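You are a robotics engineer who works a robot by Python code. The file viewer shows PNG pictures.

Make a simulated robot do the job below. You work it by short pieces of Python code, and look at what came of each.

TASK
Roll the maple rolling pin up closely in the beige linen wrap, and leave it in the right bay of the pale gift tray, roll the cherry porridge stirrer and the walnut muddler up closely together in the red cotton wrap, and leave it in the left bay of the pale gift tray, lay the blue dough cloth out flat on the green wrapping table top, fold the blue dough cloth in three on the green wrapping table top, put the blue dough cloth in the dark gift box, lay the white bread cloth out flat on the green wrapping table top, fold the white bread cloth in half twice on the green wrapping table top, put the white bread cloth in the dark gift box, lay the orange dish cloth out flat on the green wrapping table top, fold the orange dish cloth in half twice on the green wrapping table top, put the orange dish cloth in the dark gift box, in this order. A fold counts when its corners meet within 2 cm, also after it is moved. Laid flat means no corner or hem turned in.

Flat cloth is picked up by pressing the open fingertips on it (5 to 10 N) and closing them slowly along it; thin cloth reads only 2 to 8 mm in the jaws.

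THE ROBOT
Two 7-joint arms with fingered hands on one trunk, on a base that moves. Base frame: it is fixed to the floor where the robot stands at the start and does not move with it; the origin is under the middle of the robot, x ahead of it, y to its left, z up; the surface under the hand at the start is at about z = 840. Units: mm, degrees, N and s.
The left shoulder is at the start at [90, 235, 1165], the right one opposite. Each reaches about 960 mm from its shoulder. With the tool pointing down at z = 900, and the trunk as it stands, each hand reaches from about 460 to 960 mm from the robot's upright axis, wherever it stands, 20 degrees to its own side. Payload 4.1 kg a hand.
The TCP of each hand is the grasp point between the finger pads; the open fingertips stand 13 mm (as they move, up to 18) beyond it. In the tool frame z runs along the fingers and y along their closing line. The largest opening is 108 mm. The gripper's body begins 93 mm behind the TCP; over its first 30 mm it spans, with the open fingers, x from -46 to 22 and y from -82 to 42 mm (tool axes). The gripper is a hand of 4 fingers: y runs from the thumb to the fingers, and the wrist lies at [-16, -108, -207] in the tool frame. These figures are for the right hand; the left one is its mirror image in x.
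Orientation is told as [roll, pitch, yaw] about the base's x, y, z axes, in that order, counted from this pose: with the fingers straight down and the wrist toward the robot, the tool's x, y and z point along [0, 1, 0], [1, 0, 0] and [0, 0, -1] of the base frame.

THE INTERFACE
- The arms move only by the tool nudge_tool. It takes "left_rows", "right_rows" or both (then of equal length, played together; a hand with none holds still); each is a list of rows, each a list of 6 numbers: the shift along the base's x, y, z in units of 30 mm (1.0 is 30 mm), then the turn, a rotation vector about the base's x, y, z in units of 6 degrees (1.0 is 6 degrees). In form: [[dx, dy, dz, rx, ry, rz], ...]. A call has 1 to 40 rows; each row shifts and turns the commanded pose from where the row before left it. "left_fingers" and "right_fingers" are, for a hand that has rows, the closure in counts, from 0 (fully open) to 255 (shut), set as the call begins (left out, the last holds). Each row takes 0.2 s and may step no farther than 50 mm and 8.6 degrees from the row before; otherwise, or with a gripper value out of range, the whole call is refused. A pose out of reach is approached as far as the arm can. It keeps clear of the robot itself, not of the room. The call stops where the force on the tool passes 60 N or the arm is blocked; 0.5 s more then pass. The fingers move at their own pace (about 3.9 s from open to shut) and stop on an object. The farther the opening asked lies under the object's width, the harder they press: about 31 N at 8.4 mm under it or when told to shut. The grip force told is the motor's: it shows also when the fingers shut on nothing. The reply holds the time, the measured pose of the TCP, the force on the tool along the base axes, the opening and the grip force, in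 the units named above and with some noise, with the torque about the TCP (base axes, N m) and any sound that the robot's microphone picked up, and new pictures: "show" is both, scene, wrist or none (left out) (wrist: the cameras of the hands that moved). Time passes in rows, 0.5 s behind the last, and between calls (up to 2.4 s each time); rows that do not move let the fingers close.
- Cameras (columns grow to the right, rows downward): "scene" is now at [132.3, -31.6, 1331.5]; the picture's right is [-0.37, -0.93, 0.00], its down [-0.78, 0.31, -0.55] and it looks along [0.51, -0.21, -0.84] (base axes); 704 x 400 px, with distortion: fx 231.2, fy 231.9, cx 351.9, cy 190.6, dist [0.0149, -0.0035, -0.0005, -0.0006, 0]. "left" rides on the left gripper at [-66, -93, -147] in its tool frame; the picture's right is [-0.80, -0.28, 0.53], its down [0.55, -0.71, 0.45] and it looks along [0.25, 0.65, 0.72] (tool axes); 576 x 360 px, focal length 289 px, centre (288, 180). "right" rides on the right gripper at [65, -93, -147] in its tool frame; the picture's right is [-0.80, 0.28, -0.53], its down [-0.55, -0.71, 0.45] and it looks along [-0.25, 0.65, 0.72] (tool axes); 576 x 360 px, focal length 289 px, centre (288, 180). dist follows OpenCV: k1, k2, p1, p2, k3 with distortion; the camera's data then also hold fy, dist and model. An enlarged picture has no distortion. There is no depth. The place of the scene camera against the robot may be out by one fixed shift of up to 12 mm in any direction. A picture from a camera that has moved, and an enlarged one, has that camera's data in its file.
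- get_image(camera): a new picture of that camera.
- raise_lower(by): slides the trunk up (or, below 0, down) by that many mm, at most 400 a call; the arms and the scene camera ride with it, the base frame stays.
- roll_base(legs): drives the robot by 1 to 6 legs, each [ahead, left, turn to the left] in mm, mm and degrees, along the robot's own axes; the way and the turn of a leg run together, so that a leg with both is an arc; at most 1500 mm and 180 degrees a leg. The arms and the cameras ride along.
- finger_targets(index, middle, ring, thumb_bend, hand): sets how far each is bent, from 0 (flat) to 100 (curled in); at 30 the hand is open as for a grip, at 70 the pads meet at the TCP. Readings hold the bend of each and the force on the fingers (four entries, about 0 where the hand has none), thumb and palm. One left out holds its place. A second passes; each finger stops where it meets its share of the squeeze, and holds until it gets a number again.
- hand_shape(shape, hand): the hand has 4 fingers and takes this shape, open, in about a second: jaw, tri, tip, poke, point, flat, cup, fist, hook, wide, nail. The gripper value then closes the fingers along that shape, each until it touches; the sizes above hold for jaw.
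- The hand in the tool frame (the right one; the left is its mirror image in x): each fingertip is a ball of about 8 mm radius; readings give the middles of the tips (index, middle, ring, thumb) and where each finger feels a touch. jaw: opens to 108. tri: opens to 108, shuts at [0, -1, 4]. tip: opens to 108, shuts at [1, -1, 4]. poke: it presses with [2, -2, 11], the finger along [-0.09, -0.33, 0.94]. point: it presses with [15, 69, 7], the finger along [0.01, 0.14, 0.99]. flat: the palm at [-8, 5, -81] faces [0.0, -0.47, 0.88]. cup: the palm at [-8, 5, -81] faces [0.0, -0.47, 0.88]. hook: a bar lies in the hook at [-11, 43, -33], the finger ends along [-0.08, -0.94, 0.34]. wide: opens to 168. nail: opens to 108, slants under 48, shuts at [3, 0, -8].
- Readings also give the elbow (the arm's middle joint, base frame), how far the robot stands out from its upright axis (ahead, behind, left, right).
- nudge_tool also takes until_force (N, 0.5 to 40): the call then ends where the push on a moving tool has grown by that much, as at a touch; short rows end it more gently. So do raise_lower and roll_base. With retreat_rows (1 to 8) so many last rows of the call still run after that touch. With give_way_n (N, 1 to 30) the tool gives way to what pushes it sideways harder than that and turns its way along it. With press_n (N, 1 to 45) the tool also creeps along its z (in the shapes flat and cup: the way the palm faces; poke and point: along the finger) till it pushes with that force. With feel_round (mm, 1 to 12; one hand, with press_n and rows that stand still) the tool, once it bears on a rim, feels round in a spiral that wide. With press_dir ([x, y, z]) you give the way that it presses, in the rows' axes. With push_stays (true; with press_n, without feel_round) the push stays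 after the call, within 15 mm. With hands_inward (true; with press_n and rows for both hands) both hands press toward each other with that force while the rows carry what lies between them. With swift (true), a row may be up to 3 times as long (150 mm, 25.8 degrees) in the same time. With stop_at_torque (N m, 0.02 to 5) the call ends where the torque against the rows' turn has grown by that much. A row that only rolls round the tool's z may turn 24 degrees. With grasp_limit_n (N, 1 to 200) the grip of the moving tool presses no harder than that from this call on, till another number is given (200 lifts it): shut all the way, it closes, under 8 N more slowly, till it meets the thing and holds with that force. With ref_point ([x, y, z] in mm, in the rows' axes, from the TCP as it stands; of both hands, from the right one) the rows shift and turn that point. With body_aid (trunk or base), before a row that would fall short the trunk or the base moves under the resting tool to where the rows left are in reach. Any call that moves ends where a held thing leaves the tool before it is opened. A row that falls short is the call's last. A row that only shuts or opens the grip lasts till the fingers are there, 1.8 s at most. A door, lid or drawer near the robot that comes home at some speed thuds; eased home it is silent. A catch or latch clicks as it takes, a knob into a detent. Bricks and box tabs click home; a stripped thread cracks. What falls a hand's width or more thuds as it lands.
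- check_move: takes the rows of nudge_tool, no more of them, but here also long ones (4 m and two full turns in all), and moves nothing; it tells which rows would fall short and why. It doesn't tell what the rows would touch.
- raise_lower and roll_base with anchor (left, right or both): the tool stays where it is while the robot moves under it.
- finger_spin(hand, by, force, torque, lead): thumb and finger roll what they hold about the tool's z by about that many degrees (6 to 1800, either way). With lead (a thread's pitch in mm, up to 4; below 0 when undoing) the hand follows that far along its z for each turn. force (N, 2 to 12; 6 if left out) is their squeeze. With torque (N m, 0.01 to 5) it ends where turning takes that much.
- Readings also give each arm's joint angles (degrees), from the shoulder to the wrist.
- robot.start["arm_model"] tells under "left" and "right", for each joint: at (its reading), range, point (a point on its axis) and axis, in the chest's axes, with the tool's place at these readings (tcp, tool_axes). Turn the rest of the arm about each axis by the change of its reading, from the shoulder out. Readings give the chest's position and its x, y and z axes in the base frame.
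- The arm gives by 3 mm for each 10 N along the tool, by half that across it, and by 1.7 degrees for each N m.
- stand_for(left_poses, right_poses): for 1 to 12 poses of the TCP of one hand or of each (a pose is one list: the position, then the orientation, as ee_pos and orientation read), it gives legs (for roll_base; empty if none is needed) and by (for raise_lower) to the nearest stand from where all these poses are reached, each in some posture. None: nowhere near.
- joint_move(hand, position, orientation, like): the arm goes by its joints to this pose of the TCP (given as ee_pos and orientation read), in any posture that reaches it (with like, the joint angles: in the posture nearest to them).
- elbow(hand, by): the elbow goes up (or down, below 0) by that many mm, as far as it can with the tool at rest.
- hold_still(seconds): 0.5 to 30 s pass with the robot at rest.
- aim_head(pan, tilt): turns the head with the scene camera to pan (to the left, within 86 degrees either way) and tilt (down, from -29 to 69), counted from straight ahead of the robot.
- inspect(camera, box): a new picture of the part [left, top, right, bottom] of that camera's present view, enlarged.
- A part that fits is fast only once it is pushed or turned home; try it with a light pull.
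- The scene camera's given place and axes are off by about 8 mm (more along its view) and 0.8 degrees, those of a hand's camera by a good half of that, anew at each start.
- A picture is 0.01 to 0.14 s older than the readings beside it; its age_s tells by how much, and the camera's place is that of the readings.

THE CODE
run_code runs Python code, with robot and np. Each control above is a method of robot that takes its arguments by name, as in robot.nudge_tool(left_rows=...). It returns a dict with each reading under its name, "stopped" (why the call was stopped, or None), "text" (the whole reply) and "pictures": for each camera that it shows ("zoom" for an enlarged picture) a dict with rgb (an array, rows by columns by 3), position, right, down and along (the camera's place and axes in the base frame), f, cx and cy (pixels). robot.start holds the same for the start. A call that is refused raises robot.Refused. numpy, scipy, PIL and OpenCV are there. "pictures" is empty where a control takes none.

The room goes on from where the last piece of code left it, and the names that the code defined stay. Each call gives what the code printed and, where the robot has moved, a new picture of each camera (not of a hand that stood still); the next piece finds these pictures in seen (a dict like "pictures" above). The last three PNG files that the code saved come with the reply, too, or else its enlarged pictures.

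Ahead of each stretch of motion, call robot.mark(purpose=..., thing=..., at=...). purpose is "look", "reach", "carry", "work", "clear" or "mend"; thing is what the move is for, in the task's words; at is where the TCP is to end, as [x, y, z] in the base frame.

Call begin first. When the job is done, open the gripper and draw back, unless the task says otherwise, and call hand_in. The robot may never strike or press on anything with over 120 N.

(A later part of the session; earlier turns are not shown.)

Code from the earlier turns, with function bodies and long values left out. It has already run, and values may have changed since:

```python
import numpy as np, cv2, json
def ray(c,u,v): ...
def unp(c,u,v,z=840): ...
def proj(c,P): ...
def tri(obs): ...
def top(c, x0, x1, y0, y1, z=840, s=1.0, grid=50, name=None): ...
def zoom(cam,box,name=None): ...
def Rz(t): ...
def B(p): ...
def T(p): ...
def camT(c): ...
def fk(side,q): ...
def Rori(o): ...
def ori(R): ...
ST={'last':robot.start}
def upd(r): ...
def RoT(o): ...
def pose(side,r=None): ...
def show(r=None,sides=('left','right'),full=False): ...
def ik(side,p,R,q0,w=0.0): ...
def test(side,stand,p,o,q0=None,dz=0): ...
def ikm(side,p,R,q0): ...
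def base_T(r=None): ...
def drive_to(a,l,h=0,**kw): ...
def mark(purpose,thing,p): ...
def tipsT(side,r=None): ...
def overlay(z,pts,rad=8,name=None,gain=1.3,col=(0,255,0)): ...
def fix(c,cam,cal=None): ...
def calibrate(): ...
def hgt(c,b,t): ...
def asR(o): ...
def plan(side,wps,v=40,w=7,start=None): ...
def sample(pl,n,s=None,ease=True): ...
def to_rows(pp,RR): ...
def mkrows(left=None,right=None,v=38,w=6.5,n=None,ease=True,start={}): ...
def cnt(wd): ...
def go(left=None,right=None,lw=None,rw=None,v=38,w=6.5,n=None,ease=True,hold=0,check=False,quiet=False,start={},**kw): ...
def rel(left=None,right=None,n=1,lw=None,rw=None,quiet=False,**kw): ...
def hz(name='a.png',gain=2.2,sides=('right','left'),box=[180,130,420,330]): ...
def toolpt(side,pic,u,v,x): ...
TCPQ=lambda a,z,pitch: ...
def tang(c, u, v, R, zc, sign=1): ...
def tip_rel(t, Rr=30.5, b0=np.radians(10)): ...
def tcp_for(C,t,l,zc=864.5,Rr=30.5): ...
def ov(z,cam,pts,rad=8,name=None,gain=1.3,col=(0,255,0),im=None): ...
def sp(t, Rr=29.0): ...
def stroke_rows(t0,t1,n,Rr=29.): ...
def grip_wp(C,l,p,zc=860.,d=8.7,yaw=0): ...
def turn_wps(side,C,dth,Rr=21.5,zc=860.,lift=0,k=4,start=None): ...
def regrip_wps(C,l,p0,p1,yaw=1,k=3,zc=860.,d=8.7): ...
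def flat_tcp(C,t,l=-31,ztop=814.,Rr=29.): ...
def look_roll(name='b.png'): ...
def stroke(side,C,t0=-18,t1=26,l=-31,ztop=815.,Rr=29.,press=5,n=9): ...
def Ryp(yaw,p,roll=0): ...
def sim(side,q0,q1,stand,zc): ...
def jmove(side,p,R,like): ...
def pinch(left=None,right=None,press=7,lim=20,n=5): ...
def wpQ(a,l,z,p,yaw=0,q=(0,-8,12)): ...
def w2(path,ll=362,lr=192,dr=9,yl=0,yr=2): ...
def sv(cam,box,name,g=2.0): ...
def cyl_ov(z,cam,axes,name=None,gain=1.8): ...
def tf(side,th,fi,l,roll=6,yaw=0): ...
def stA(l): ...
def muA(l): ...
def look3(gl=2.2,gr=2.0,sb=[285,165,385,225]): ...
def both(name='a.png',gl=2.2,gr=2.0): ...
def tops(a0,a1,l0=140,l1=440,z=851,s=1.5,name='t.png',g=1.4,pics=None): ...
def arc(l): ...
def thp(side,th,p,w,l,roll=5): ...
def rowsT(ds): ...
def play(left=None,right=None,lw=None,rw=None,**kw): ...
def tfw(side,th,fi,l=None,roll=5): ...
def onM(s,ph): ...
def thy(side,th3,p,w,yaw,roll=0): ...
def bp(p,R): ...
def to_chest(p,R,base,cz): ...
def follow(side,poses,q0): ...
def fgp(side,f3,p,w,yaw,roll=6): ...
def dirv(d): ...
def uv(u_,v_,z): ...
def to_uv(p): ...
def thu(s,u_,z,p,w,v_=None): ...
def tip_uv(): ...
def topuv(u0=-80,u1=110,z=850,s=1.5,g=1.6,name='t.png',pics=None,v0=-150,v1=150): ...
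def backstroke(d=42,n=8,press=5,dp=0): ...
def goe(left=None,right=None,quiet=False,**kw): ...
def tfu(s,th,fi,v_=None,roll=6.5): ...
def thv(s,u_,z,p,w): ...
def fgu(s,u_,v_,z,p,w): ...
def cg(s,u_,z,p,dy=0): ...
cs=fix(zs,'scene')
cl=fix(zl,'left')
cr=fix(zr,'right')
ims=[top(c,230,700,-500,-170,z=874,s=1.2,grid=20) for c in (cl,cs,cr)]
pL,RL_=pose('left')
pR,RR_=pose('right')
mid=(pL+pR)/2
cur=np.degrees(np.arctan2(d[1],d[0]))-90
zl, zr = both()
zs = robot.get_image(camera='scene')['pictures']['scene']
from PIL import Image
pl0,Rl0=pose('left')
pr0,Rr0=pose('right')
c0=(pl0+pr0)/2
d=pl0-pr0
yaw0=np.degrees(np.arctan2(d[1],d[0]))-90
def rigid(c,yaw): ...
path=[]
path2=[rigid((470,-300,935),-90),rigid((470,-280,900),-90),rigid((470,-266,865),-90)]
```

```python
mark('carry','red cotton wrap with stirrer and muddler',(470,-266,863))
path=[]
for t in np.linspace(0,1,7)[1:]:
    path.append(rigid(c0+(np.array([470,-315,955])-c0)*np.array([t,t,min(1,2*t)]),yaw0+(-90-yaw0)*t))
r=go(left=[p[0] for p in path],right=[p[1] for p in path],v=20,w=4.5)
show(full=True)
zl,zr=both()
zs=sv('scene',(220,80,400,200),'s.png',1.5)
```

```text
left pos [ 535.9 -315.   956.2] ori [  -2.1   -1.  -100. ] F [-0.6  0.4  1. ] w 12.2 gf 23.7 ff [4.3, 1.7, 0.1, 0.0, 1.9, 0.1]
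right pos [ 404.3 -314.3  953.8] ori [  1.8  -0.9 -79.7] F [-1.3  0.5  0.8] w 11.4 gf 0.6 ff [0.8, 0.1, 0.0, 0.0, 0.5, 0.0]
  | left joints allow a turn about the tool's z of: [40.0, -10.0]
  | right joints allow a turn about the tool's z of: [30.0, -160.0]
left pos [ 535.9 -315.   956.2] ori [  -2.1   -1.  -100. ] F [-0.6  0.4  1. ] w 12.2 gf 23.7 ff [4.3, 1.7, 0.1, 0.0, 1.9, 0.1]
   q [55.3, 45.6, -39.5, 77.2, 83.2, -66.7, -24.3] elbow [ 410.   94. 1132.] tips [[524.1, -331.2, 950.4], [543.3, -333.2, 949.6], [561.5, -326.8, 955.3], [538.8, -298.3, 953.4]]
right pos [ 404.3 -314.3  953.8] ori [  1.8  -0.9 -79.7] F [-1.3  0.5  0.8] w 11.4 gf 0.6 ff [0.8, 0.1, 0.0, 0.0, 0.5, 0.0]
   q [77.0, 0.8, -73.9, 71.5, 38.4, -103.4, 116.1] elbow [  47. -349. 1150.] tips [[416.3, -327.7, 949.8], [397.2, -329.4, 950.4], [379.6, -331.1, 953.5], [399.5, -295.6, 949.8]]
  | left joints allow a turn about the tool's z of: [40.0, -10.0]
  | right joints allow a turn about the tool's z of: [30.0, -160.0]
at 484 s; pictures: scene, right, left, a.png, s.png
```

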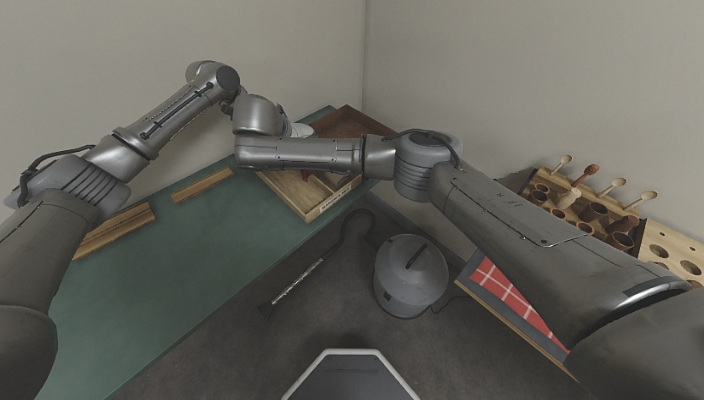

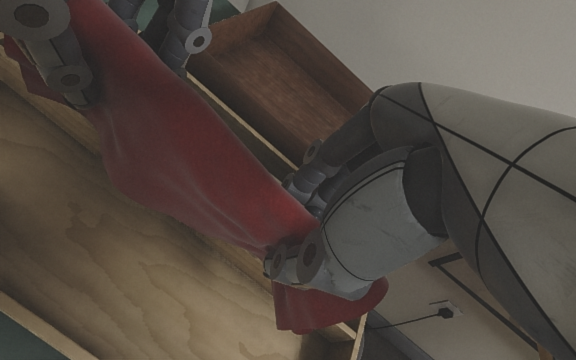

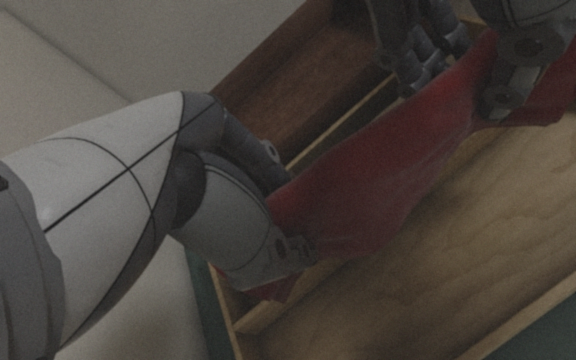

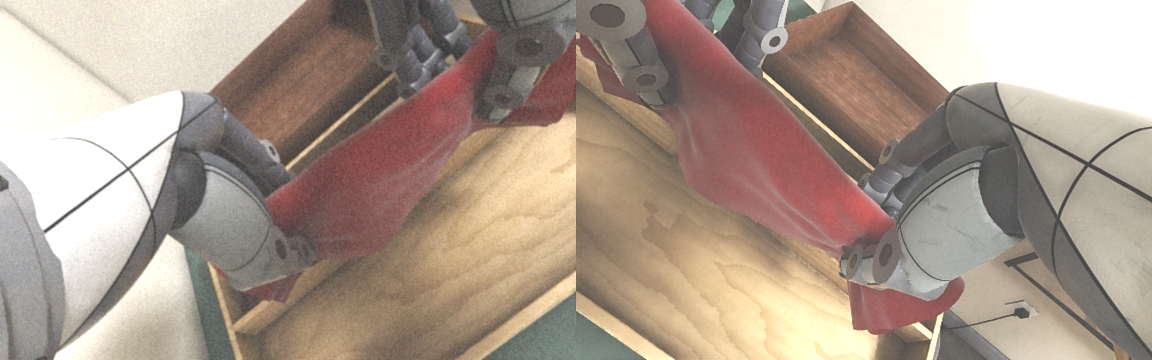

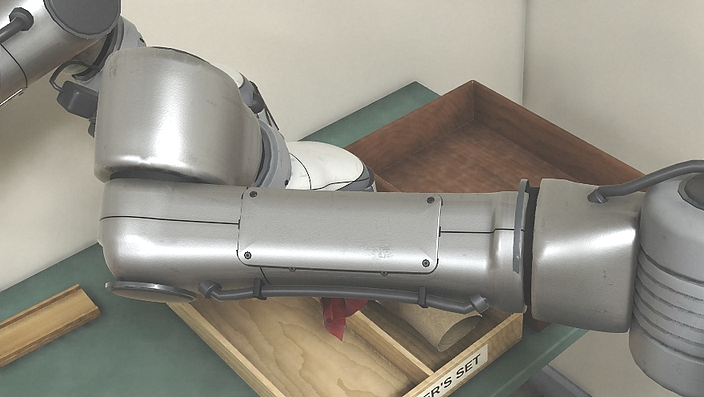

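```python
show()
p2=[rigid((470,-319,920),-90),rigid((470,-300,900),-90),rigid((470,-280,882),-90),rigid((470,-268,872),-90)]
r=go(left=[p[0] for p in p2],right=[p[1] for p in p2],v=12,w=4.5)
show(full=True)
zl,zr=both()
zs=sv('scene',(220,100,400,220),'s.png',1.5)
```

```text
left pos [ 535.9 -315.   956.2] ori [  -2.1   -1.  -100. ] F [-0.6  0.4  1. ] w 12.2 gf 23.7 ff [4.3, 1.7, 0.1, 0.0, 1.9, 0.1]
right pos [ 404.3 -314.3  953.8] ori [  1.8  -0.9 -79.7] F [-1.3  0.5  0.8] w 11.4 gf 0.6 ff [0.8, 0.1, 0.0, 0.0, 0.5, 0.0]
  | left joints allow a turn about the tool's z of: [40.0, -10.0]
  | right joints allow a turn about the tool's z of: [30.0, -160.0]
left pos [ 535.3 -268.1  873.6] ori [ -1.9  -0.6 -99.6] F [-1.5 -1.   1.4] w 12.2 gf 23.7 ff [4.5, 1.8, 0.1, 0.1, 2.0, 0.0]
right pos [ 403.7 -269.   871. ] ori [  1.9  -1.  -79.7] F [-0.   0.4 -0.7] w 11.4 gf 0.6 ff [0.7, 0.0, 0.0, 0.1, 0.4, 0.0]
  | left joints allow a turn about the tool's z of: [50.0, -10.0]
  | right joints allow a turn about the tool's z of: [20.0, -100.0]
left pos [ 535.3 -268.1  873.6] ori [ -1.9  -0.6 -99.6] F [-1.5 -1.   1.4] w 12.2 gf 23.7 ff [4.5, 1.8, 0.1, 0.1, 2.0, 0.0]
   q [46.1, 47.1, -39.5, 79.8, 81.5, -61.2, -28.1] elbow [ 399.  136. 1091.] tips [[523.6, -284.4, 867.7], [542.9, -286.2, 866.9], [560.9, -279.8, 872.8], [538.1, -251.4, 870.9]]
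right pos [ 403.7 -269.   871. ] ori [  1.9  -1.  -79.7] F [-0.   0.4 -0.7] w 11.4 gf 0.6 ff [0.7, 0.0, 0.0, 0.1, 0.4, 0.0]
   q [79.4, -3.8, -89.9, 67.0, 47.5, -93.4, 127.6] elbow [  60. -320. 1150.] tips [[415.8, -282.4, 867.1], [396.6, -284.1, 867.6], [379.0, -285.8, 870.7], [398.9, -250.4, 866.9]]
  | left joints allow a turn about the tool's z of: [50.0, -10.0]
  | right joints allow a turn about the tool's z of: [20.0, -100.0]
at 488 s; pictures: scene, right, left, a.png, s.png
```

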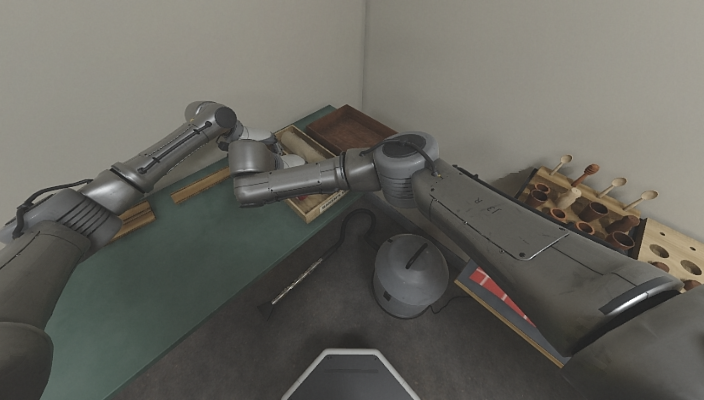

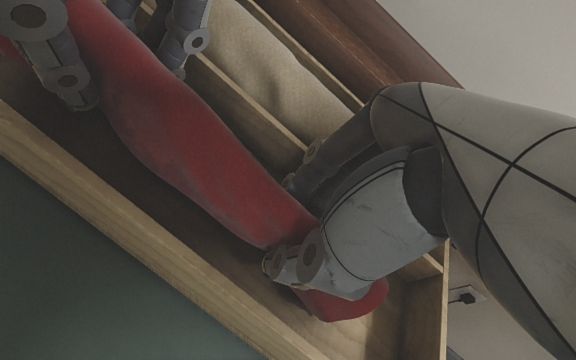

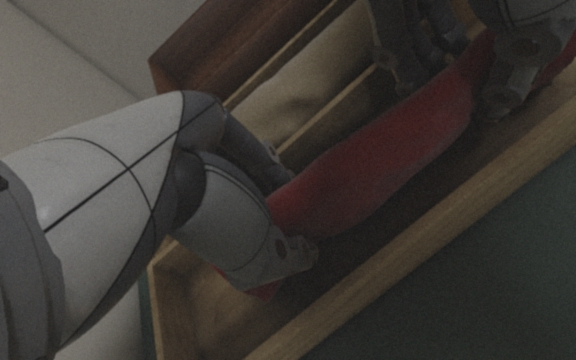

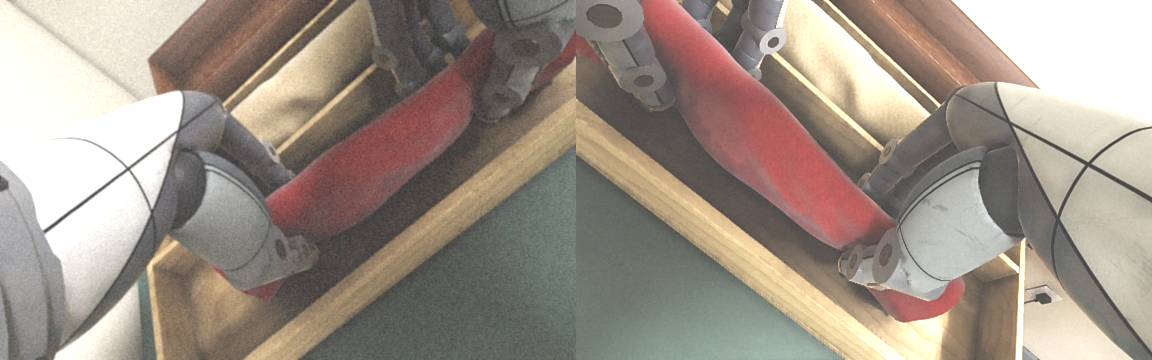

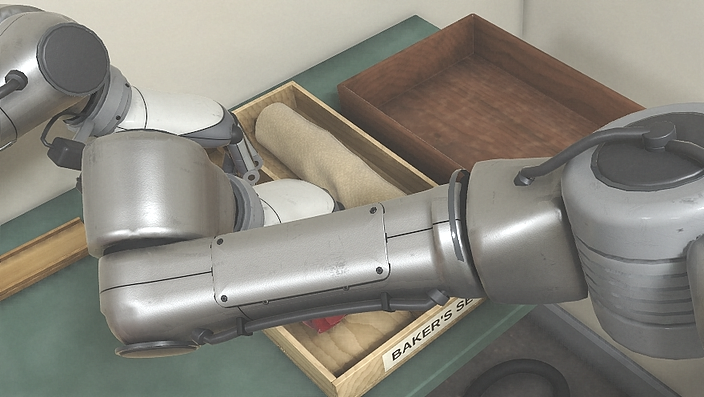

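```python
r=rel(left=(0,5,-10),right=(0,6,-7.5),n=4,until_force=6)
mark('clear','red cotton wrap with stirrer and muddler',(470,-270,960))
r=rel(left=(0,-3,0),right=(0,-3,0),n=4,lw=30,rw=30)
show(full=True)
zl,zr=both()
```

```text
left pos [ 535.9 -262.8  863.7] ori [ -1.9  -0.7 -99.6] F [-1.2  0.9  1.3] w 12.2 gf 24.2 ff [4.4, 1.6, 0.3, 0.0, 1.9, 0.0]
right pos [ 404.3 -262.3  863. ] ori [  1.9  -1.  -79.7] F [-0.4  0.5 -0.7] w 11.4 gf 0.6 ff [0.7, 0.0, 0.1, 0.1, 0.3, 0.0]
  | left joints allow a turn about the tool's z of: [50.0, -10.0]
  | right joints allow a turn about the tool's z of: [20.0, -150.0]
left pos [ 535.2 -265.6  864.2] ori [ -1.9  -0.7 -99.6] F [-1.2  1.   0.8] w 26.5 gf 0.5 ff [0.0, 0.1, 0.0, 0.0, 0.0, 0.0]
right pos [ 403.4 -266.3  863.3] ori [  1.9  -0.9 -79.6] F [-0.9  0.5  0.2] w 29.9 gf 0.1 ff [0.1, 0.0, 0.0, 0.1, 0.0, 0.0]
  | left joints allow a turn about the tool's z of: [50.0, -10.0]
  | right joints allow a turn about the tool's z of: [20.0, -150.0]
left pos [ 535.2 -265.6  864.2] ori [ -1.9  -0.7 -99.6] F [-1.2  1.   0.8] w 26.5 gf 0.5 ff [0.0, 0.1, 0.0, 0.0, 0.0, 0.0]
   q [45.4, 46.8, -39.5, 79.3, 81.4, -60.6, -28.8] elbow [ 397.  138. 1087.] tips [[522.4, -283.7, 861.5], [541.4, -287.5, 859.9], [559.1, -287.3, 863.3], [539.1, -245.0, 861.0]]
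right pos [ 403.4 -266.3  863.3] ori [  1.9  -0.9 -79.6] F [-0.9  0.5  0.2] w 29.9 gf 0.1 ff [0.1, 0.0, 0.0, 0.1, 0.0, 0.0]
   q [83.3, -4.0, -96.1, 67.3, 54.0, -89.1, 131.3] elbow [  67. -316. 1170.] tips [[416.9, -288.0, 860.5], [397.9, -289.8, 858.3], [381.0, -294.6, 862.7], [397.6, -242.7, 859.7]]
  | left joints allow a turn about the tool's z of: [50.0, -10.0]
  | right joints allow a turn about the tool's z of: [20.0, -150.0]
at 492 s; pictures: scene, right, left, a.png
```

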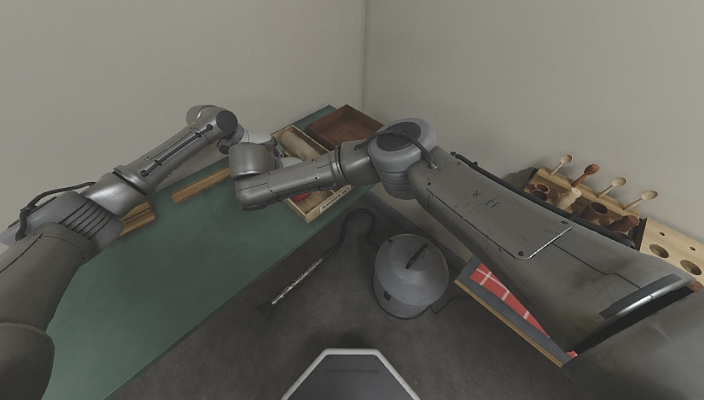

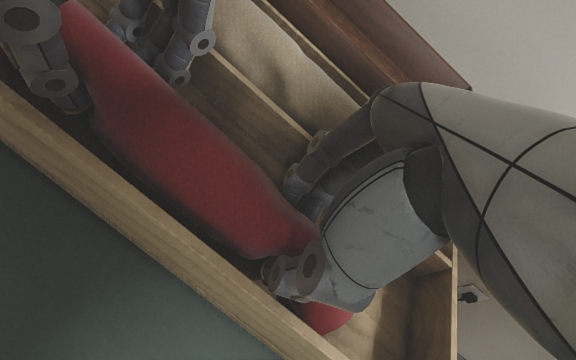

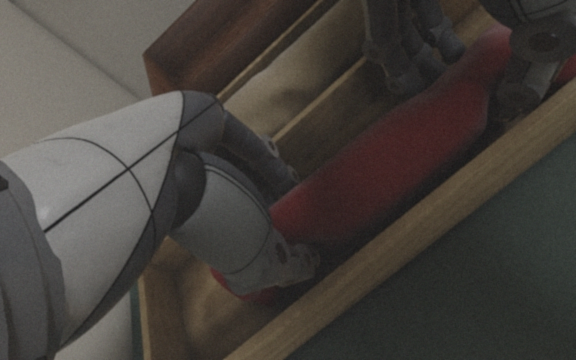

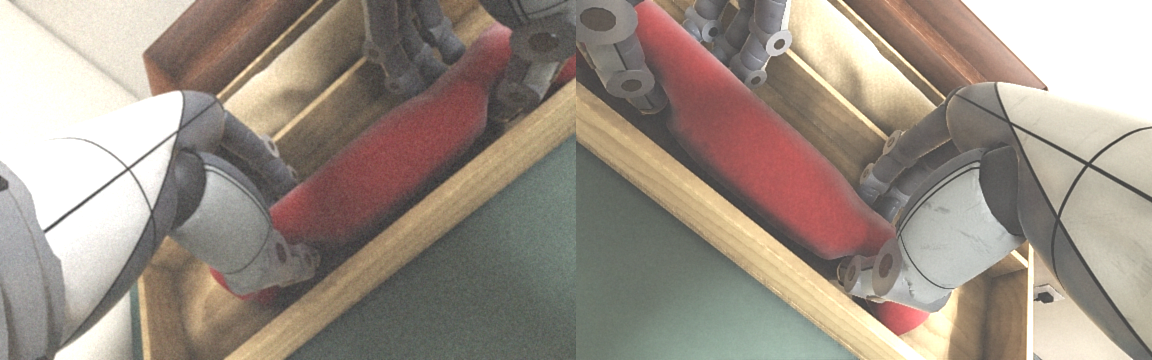

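```python
show()
r=rel(left=(0,-5,1),right=(0,-5,1),n=3,lw=50,rw=50)
r=rel(left=(0,0,40),right=(0,0,40),n=4)
zl,zr=both()
```

```text
left pos [ 535.2 -265.6  864.2] ori [ -1.9  -0.7 -99.6] F [-1.2  1.   0.8] w 26.5 gf 0.5 ff [0.0, 0.1, 0.0, 0.0, 0.0, 0.0]
right pos [ 403.4 -266.3  863.3] ori [  1.9  -0.9 -79.6] F [-0.9  0.5  0.2] w 29.9 gf 0.1 ff [0.1, 0.0, 0.0, 0.1, 0.0, 0.0]
  | left joints allow a turn about the tool's z of: [50.0, -10.0]
  | right joints allow a turn about the tool's z of: [20.0, -150.0]
left pos [ 535.9 -270.4  864.8] ori [ -1.9  -0.7 -99.6] F [0.2 1.  1.1] w 46.3 gf 0.1 ff [0.0, 2.4, 0.6, 0.1, 2.0, 0.0]
right pos [ 403.5 -271.1  864.4] ori [  1.8  -1.  -79.7] F [-1.   1.3  1.4] w 46.3 gf 0.0 ff [0.0, 2.5, 0.7, 0.0, 3.0, 0.0]
  | left joints allow a turn about the tool's z of: [50.0, -10.0]
  | right joints allow a turn about the tool's z of: [20.0, -150.0]
left pos [ 535.5 -270.5  904.5] ori [ -1.9  -0.7 -99.6] F [-1.3  1.   0.6] w 49.9 gf 0.1 ff [0.0, 0.0, 0.0, 0.1, 0.0, 0.0]
right pos [ 403.4 -270.5  904.1] ori [  1.9  -1.  -79.6] F [-1.1 -0.7 -1.8] w 51.0 gf 0.1 ff [0.0, 0.0, 0.0, 0.0, 0.0, 0.1]
  | left joints allow a turn about the tool's z of: [50.0, -10.0]
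  | right joints allow a turn about the tool's z of: [20.0, -100.0]
at 496 s; pictures: scene, right, left, a.png
```

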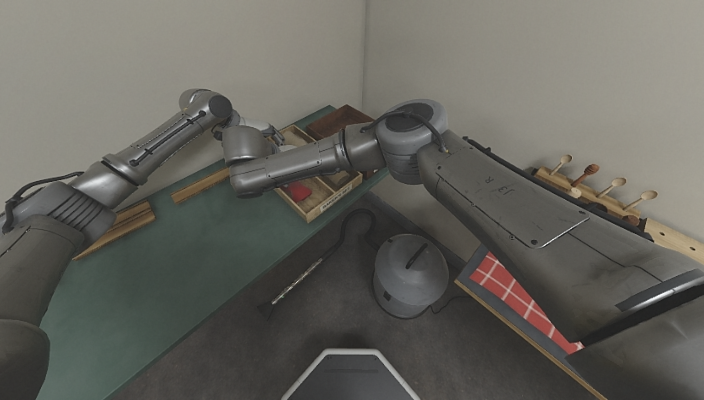

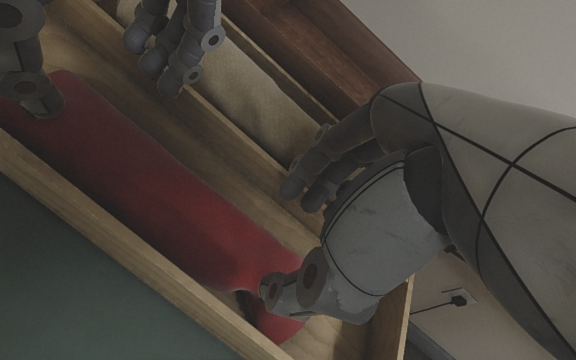

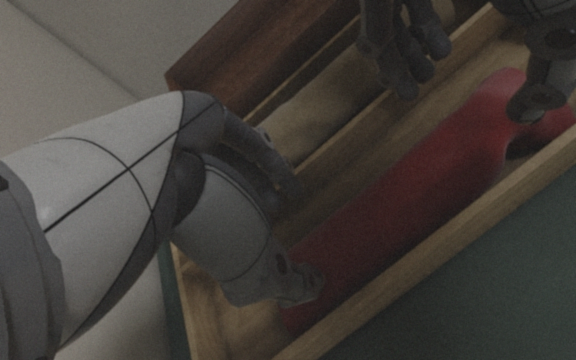

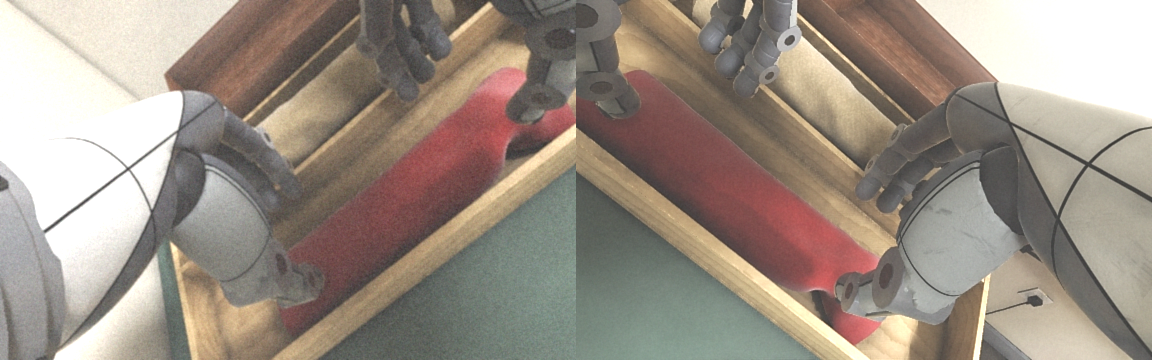

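```python
z1=sv('left',(250,30,576,360),'l.png',3.0)
z2=sv('right',(0,40,380,360),'r.png',2.6)
zs=zoom('scene',(240,110,380,230))
tops(300,660,-350,-200,z=862,s=2.0,g=2.0)
```

```text
at 496 s; pictures: l.png, r.png, t.png
```

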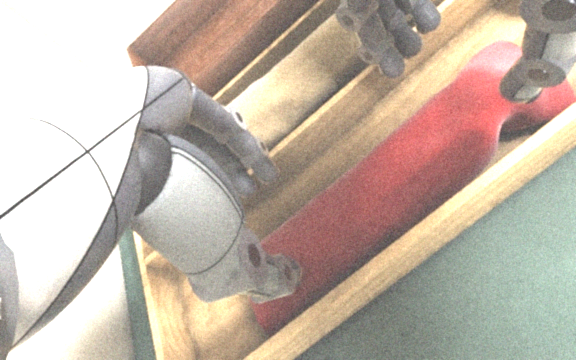

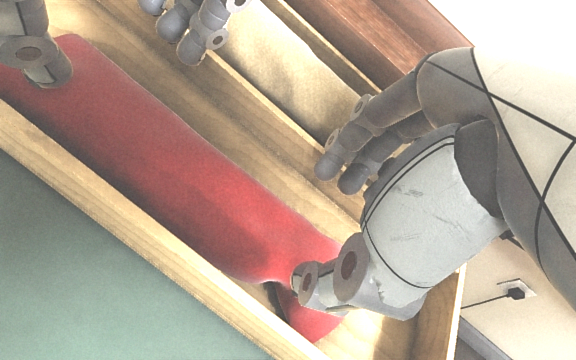

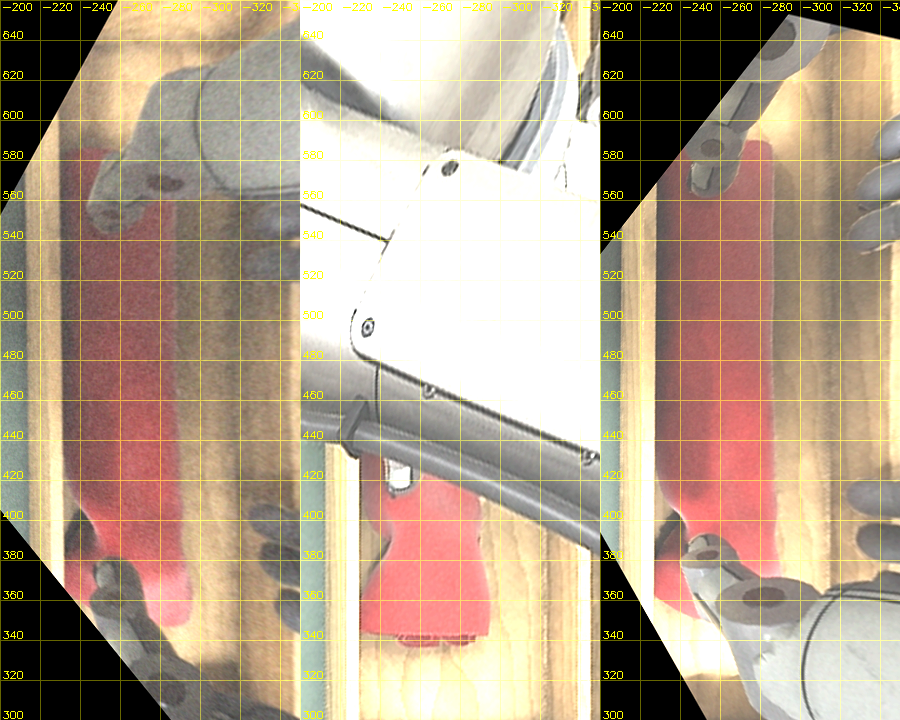

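```python
mark('clear','red cotton wrap with stirrer and muddler',(460,-110,1040))
L=[((535,-262,970),(-2,-1,-97)),((460,-110,1040),(0,0,-45))]
R_=[((398,-275,965),(2,-1,-78)),((190,-420,1010),(0,0,-45))]
go(left=L,right=R_,check=True)
r=goe(left=L,right=R_,lw=70,rw=70)
zs=sv('scene',(250,110,370,230),'s.png',1.5)
zl,zr=both()
```

```text
check 12 every row is in reach
left fingertips at the last pose, as now bent (base frame): [[399.0, -295.0, 1035.0], [417.0, -288.0, 1036.0], [432.0, -281.0, 1040.0], [383.0, -231.0, 1037.0]]
right fingertips at the last pose, as now bent (base frame): [[55.0, -486.0, 1006.0], [39.0, -495.0, 1006.0], [23.0, -501.0, 1010.0], [17.0, -431.0, 1007.0]]
left pos [ 460.4 -110.3 1040.5] ori [  0.2  -0.4 -44.8] F [-0.5  0.7  1.7] w 68.9 gf 0.0 ff [0.0, 0.1, 0.0, 0.0, 0.1, 0.0]
right pos [ 190.1 -420.6 1009.9] ori [  0.    0.3 -45.4] F [-0.7  0.5 -1. ] w 68.4 gf 0.1 ff [0.0, 0.0, 0.1, 0.0, 0.0, 0.1]
  | left joints allow a turn about the tool's z of: [230.0, -100.0]
  | right joints allow a turn about the tool's z of: [80.0, -60.0]
at 499 s; pictures: scene, right, left, s.png, a.png
```

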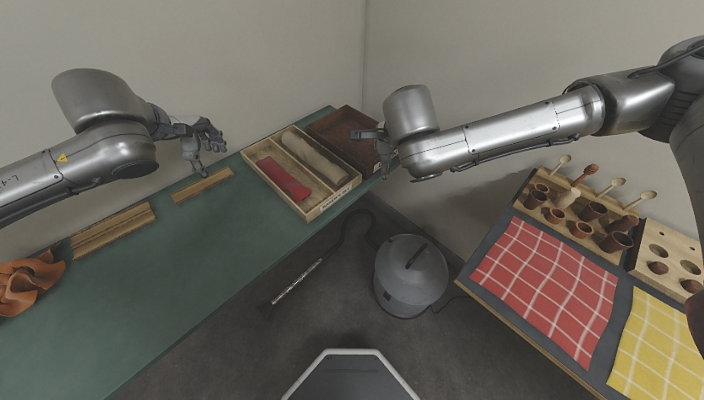

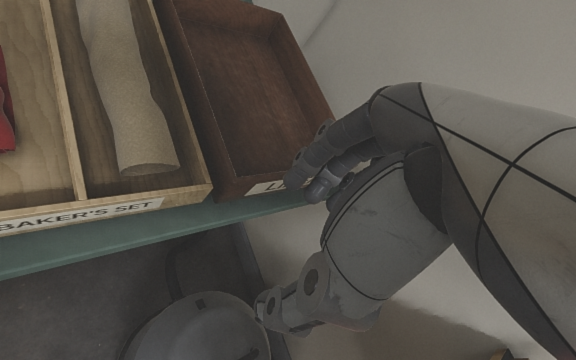

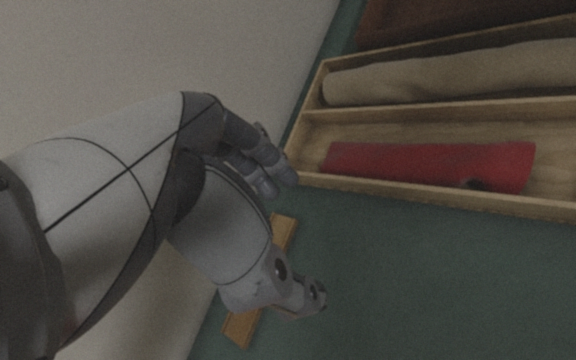

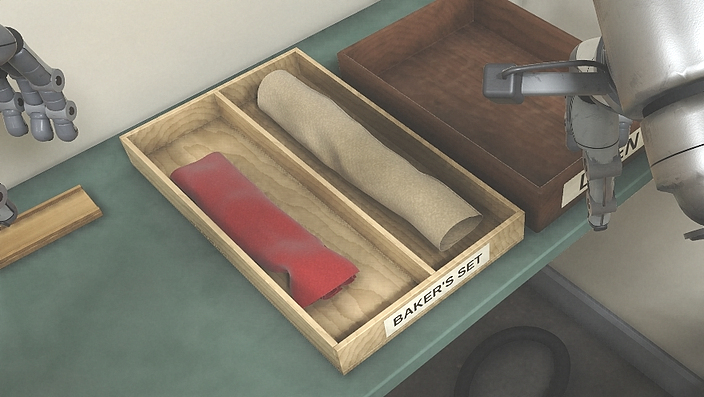

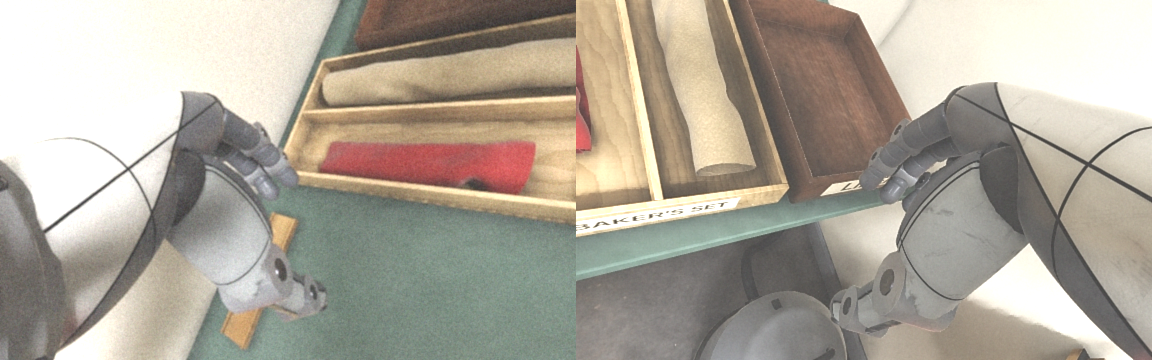

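```python
z1=sv('left',(440,130,545,200),'l.png',3.0)
z2=sv('scene',(275,170,320,207),'s.png',1.7)
```

```text
at 499 s; pictures: l.png, s.png
```

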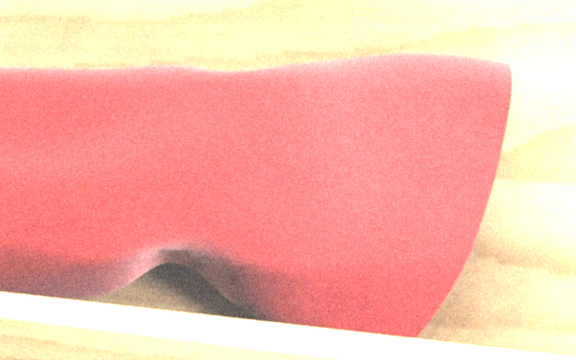

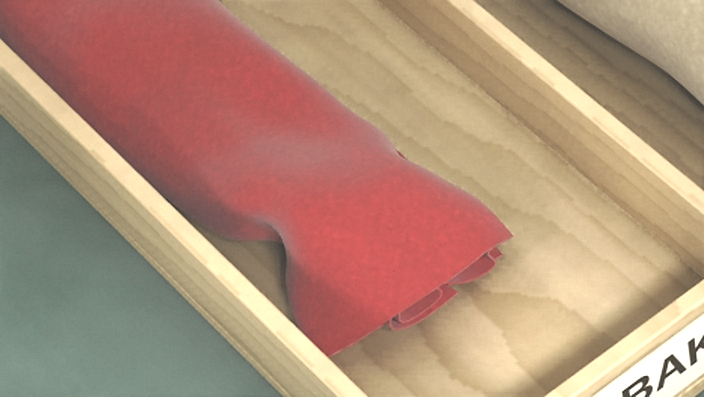

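```python
mark('reach','blue dough cloth',(375,580,1040))
r=drive_to(-194,240,0)
show(r,full=True)
zs=robot.get_image(camera='scene')['pictures']['scene']
zl,zr=both()
```

```text
base [-192.3  232.6    1. ]
left pos [ 365.7  583.6 1040.6] ori [ 0.2 -0.3  1.1] F [-0.6 -1.2  0.5] w 68.9 gf 0.0 ff [0.1, 0.0, 0.0, 0.0, 0.0, 0.0]
   q [30.6, 73.4, -28.8, 134.4, 49.3, -80.5, 60.5] elbow [  14.  828. 1166.] tips [[409.0, 575.5, 1035.6], [407.0, 594.1, 1037.2], [408.8, 610.8, 1041.3], [323.8, 587.2, 1037.7]]
right pos [ 400.4  173.6 1010.4] ori [-0.1  0.3  0.4] F [-0.6 -0.7  0.7] w 68.4 gf 0.0 ff [0.1, 0.1, 0.0, 0.0, 0.0, 0.0]
   q [85.5, 50.9, -92.3, 128.0, 45.0, -78.3, 105.4] elbow [ 238. -176. 1291.] tips [[442.3, 183.2, 1006.8], [442.8, 164.4, 1006.3], [443.5, 147.3, 1009.9], [357.5, 168.0, 1006.4]]
at 501 s; pictures: scene, right, left, a.png
```

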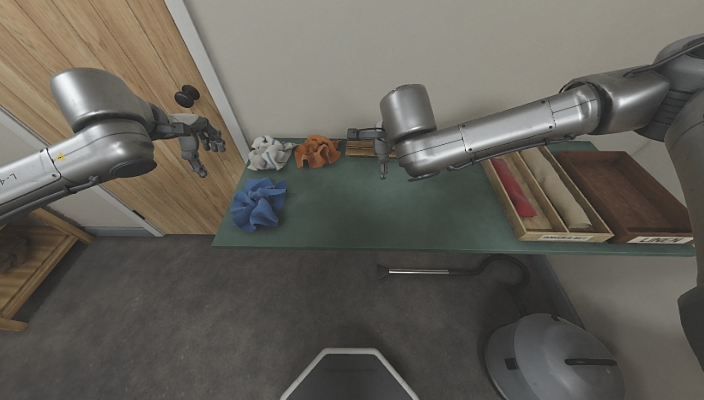

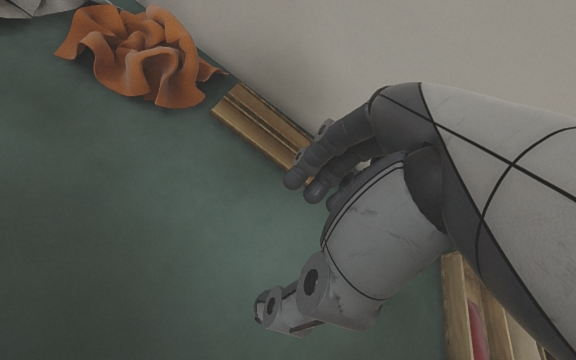

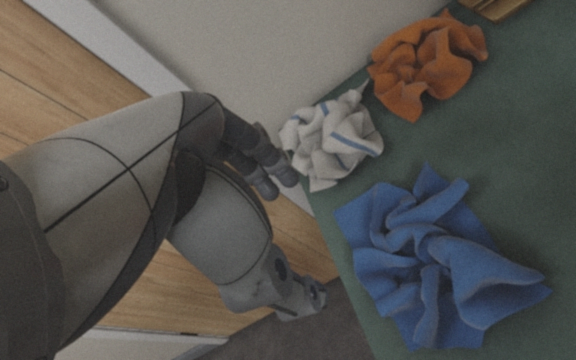

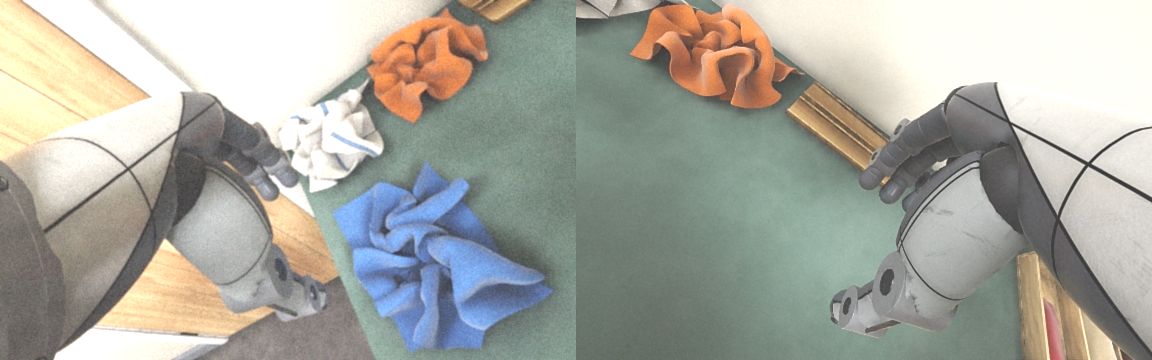

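```python
zb_l=sv('left',(290,155,576,360),'l.png',2.0)
zb_s=sv('scene',(205,170,320,240),'s.png',1.8)
print(zb_l['rgb'].shape, zb_s['rgb'].shape)
tops(240,520,420,680,z=850,s=2.2,g=1.5,pics=(('left',zb_l),('scene',zb_s)))
```

```text
(360, 576, 3) (397, 704, 3)
at 501 s; pictures: l.png, s.png, t.png
```

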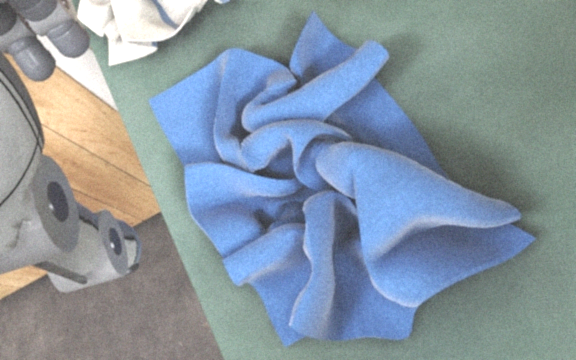

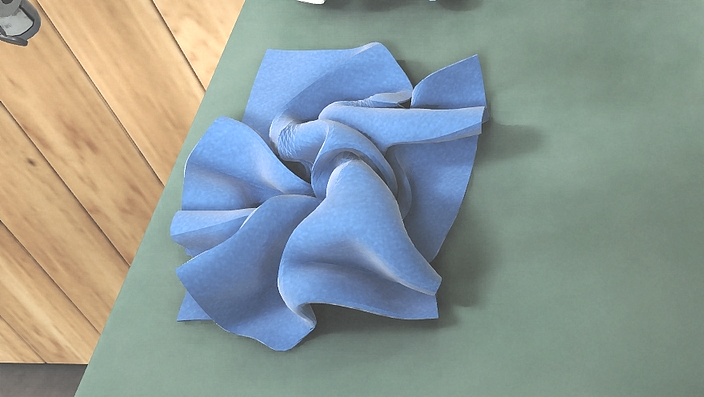

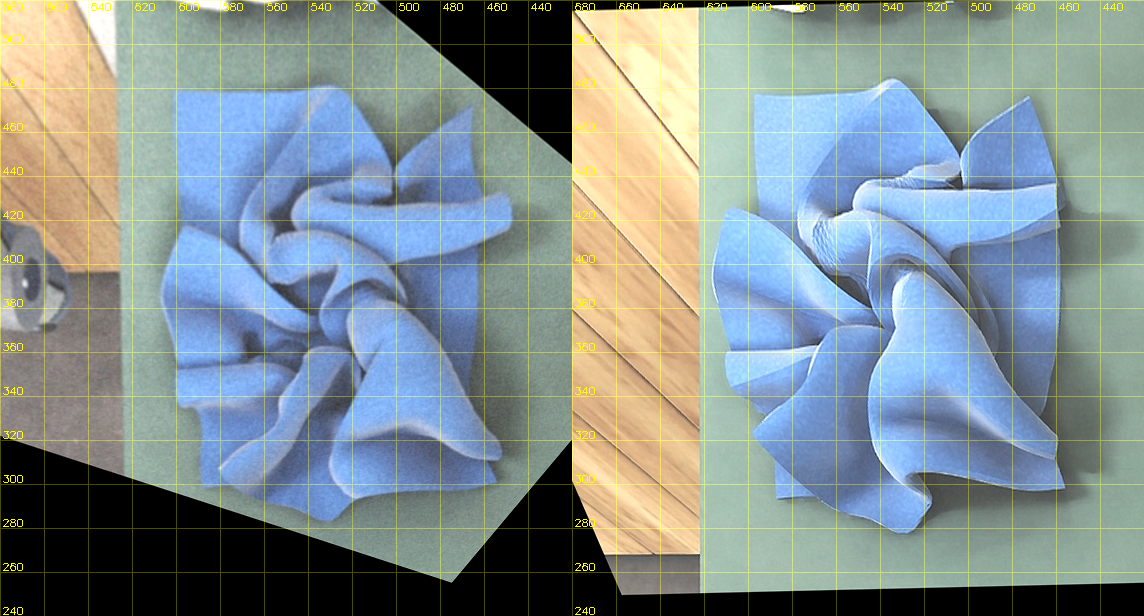

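```python
cl=fix(zb_l,'left'); cs=fix(zb_s,'scene')
pts={'FL':((150,101),(267,49)),'FR':((315,12),(478,54)),'NR':((535,238),(438,319)),'NL':((286,346),(177,321)),
     'ruffleNR':((520,215),(440,281)),'ruffleFR':((386,55),(484,115)),'nearlow':((415,306),(315,322))}
for k,(a,b) in pts.items():
    P,e=tri([(cl,*a),(cs,*b)]); print(k,P.round(1),e, unp(cl,*a,842).round(1)[:2],unp(cs,*b,842).round(1)[:2])
print([k for k in robot.start.keys()])
print(ST['last']['text'])
```

```text
FL [481.  600.7 844.1] [array([ 0.1, -1. ]), array([-0.9,  1. ])] [481.5 601.6] [483.7 601.7]
FR [463.3 466.5 863. ] [array([-0.2, -1.4]), array([-0.7,  1.5])] [474.7 463.7] [483.  474.6]
NR [299.9 455.2 848. ] [array([-0.3,  3.7]), array([ 2.7, -2.5])] [301.7 452.9] [301.8 458.4]
NL [298.3 590.1 841.9] [array([-1. ,  2.3]), array([ 2.7, -1.2])] [299.1 589. ] [297.5 591.1]
ruffleNR [310.8 454.7 863.4] [array([ 0.1, -1.3]), array([-0.9,  0.9])] [313.  451.1] [324.4 462.4]
ruffleFR [411.1 451.9 870.1] [array([-0.3, -3.9]), array([-2.3,  3.6])] [421.1 447.6] [436.3 461.7]
nearlow [294.2 517.9 848.8] [array([ 0.3, -1.3]), array([-1.2,  0.8])] [294.2 518.5] [298.6 520.7]
['stopped', 'text', 'clock', 'left_ee_pos', 'left_orientation', 'left_ft_force', 'left_torque', 'left_grip_width', 'left_grip_force', 'left_shape', 'left_bend', 'left_finger forces', 'left_fingertips', 'left_joint angles', 'left_elbow', 'right_ee_pos', 'right_orientation', 'right_ft_force', 'right_torque', 'right_grip_width', 'right_grip_force', 'right_shape', 'right_bend', 'right_finger forces', 'right_fingertips', 'right_joint angles', 'right_elbow', 'trunk travel left (down, up)', 'robot x, y, heading', 'stands out', 'chest position', 'chest axes', 'head pan, tilt', 'pictures', 'arm_model']
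clock: 501.5
left_ee_pos: [544.7, 421.4, 1040.6]
left_orientation: [0.2, -0.3, -19.1]
left_ft_force: [-1.0, -0.9, 0.5]
left_torque: [0.07, -0.13, -0.1]
left_grip_width: 68.9
left_grip_force: 0.0
left_shape: jaw
left_bend: [44.0, 44.0, 44.0, 45.0]
left_finger forces: [0.1, 0.0, 0.0, 0.0, 0.0, 0.0]
left_fingertips: [[-8.9, 43.1, 5.2], [9.7, 41.5, 3.7], [26.4, 43.6, -0.4], [4.4, -41.8, 2.7]]
left_joint angles: [30.6, 73.4, -28.8, 134.4, 49.3, -80.5, 60.5]
left_elbow: [299.0, 772.0, 1166.0]
right_ee_pos: [435.7, 24.7, 1010.4]
right_orientation: [-0.1, 0.3, -19.8]
right_ft_force: [-0.8, -0.4, 0.7]
right_torque: [0.17, -0.08, -0.12]
right_grip_width: 68.4
right_grip_force: 0.0
right_shape: jaw
right_bend: [44.0, 44.0, 44.0, 45.0]
right_finger forces: [0.1, 0.1, 0.0, 0.0, 0.0, 0.0]
right_fingertips: [[9.3, 42.0, 3.4], [-9.5, 42.4, 3.9], [-26.6, 42.9, 0.3], [-5.3, -42.9, 4.2]]
right_joint angles: [85.5, 50.9, -92.3, 128.0, 45.0, -78.3, 105.4]
right_elbow: [163.0, -247.0, 1291.0]
trunk travel left (down, up): [-750.0, 190.0]
robot x, y, heading: [-100.2, 284.7, -19.2]
stands out: [670.0, 290.0, 670.0, 490.0]
chest position: [-96.5, 289.5, 1243.2]
chest axes: [[0.9443, -0.329, -0.0036], [0.329, 0.9443, -0.0015], [0.0038, 0.0002, 1.0]]
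head pan, tilt: [0.0, 50.1]
at 501 s; pictures: none, as the robot has not moved
```

```python
mark('reach','blue dough cloth',(410,610,870))
r=upd(robot.hand_shape(shape='point',hand='left')); r=upd(robot.hand_shape(shape='point',hand='right'))
print(r['left_fingertips'],r['right_fingertips'],r['left_bend'])
def ip(side,p3,yaw,pitch=5,roll=0):
    "pose that puts the index tip centre (as now bent) at p3"
    R=Ryp(yaw,pitch,roll); q=np.array(ST['last'][side+'_fingertips'][0],float)
    return (np.array(p3,float)-R@q,R)
L=[ip('left',(465,585,895),-20)]; R_=[ip('right',(448,440,950),30),ip('right',(448,478,895),35)]
go(left=L,right=R_,check=True)
```

```text
[[-14.7, 68.4, -0.5], [11.0, -8.1, -60.0], [26.5, -10.4, -67.9], [-11.6, 33.8, -29.3]] [[15.0, 72.1, -2.3], [-10.9, -7.8, -54.7], [-27.3, -11.4, -62.0], [11.6, 35.7, -29.7]] [27.0, 98.0, 100.0, 98.0]
check 10 every row is in reach
left fingertips at the last pose, as now bent (base frame): [[638.0, 389.0, 894.0], [601.0, 454.0, 961.0], [610.0, 467.0, 969.0], [616.0, 412.0, 926.0]]
right fingertips at the last pose, as now bent (base frame): [[586.0, 295.0, 895.0], [519.0, 250.0, 954.0], [521.0, 234.0, 962.0], [554.0, 282.0, 925.0]]
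at 505 s; pictures: scene, right, left
```

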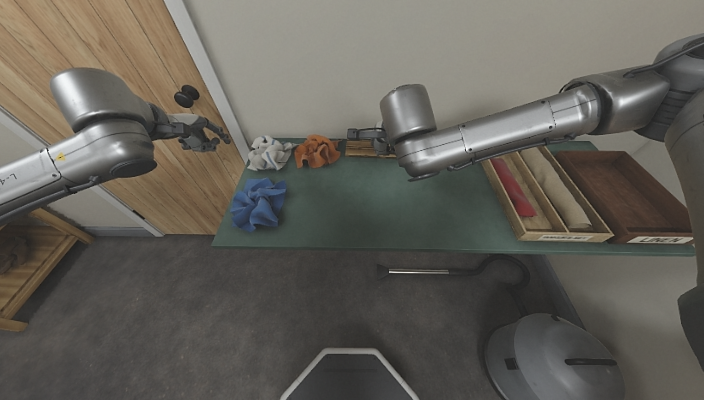

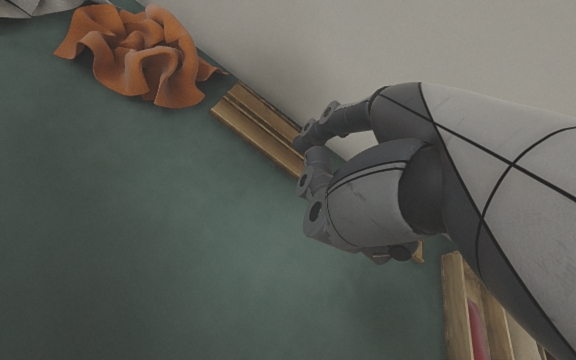

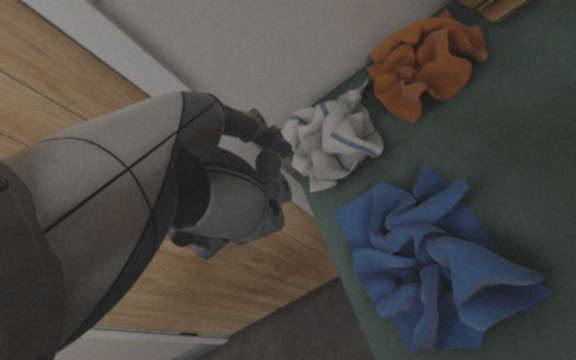

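```python
QI={'left':np.array([-14.7,68.4,-0.5]),'right':np.array([14.7,68.4,-0.5])}
def ip(side,p3,yaw,pitch=5,roll=0):
    "pose that puts the stretched index tip centre at p3"
    R=Ryp(yaw,pitch,roll); return (np.array(p3,float)-R@QI[side],R)
L=[ip('left',(455,590,940),-15),ip('left',(465,585,880),-20)]; R_=[ip('right',(448,440,945),30),ip('right',(448,478,888),35)]
r=goe(left=L,right=R_)
print(tipsT('left')[0],tipsT('right')[0])
zl,zr=both()
zs=sv('scene',(190,130,340,240),'s.png',1.6)
```

```text
left pos [405.9 622.  885.1] ori [  0.    4.8 -20. ] F [-0.7 -1.   1.1] w 0.0 gf 0.0 ff [0.0, 0.0, 0.0, 0.0, 0.0, 0.0]
right pos [400.8 426.7 893.3] ori [ 0.1  4.8 35.1] F [-0.5 -0.7  0.4] w 0.0 gf 0.1 ff [0.0, 0.0, 0.1, 0.0, 0.1, 0.0]
  | left joints allow a turn about the tool's z of: [190.0, -140.0]
  | right joints allow a turn about the tool's z of: [90.0, -40.0]
[464.94718608 584.86971963 879.87468195] [447.13821743 477.15503398 888.10920567]
at 507 s; pictures: scene, right, left, a.png, s.png
```

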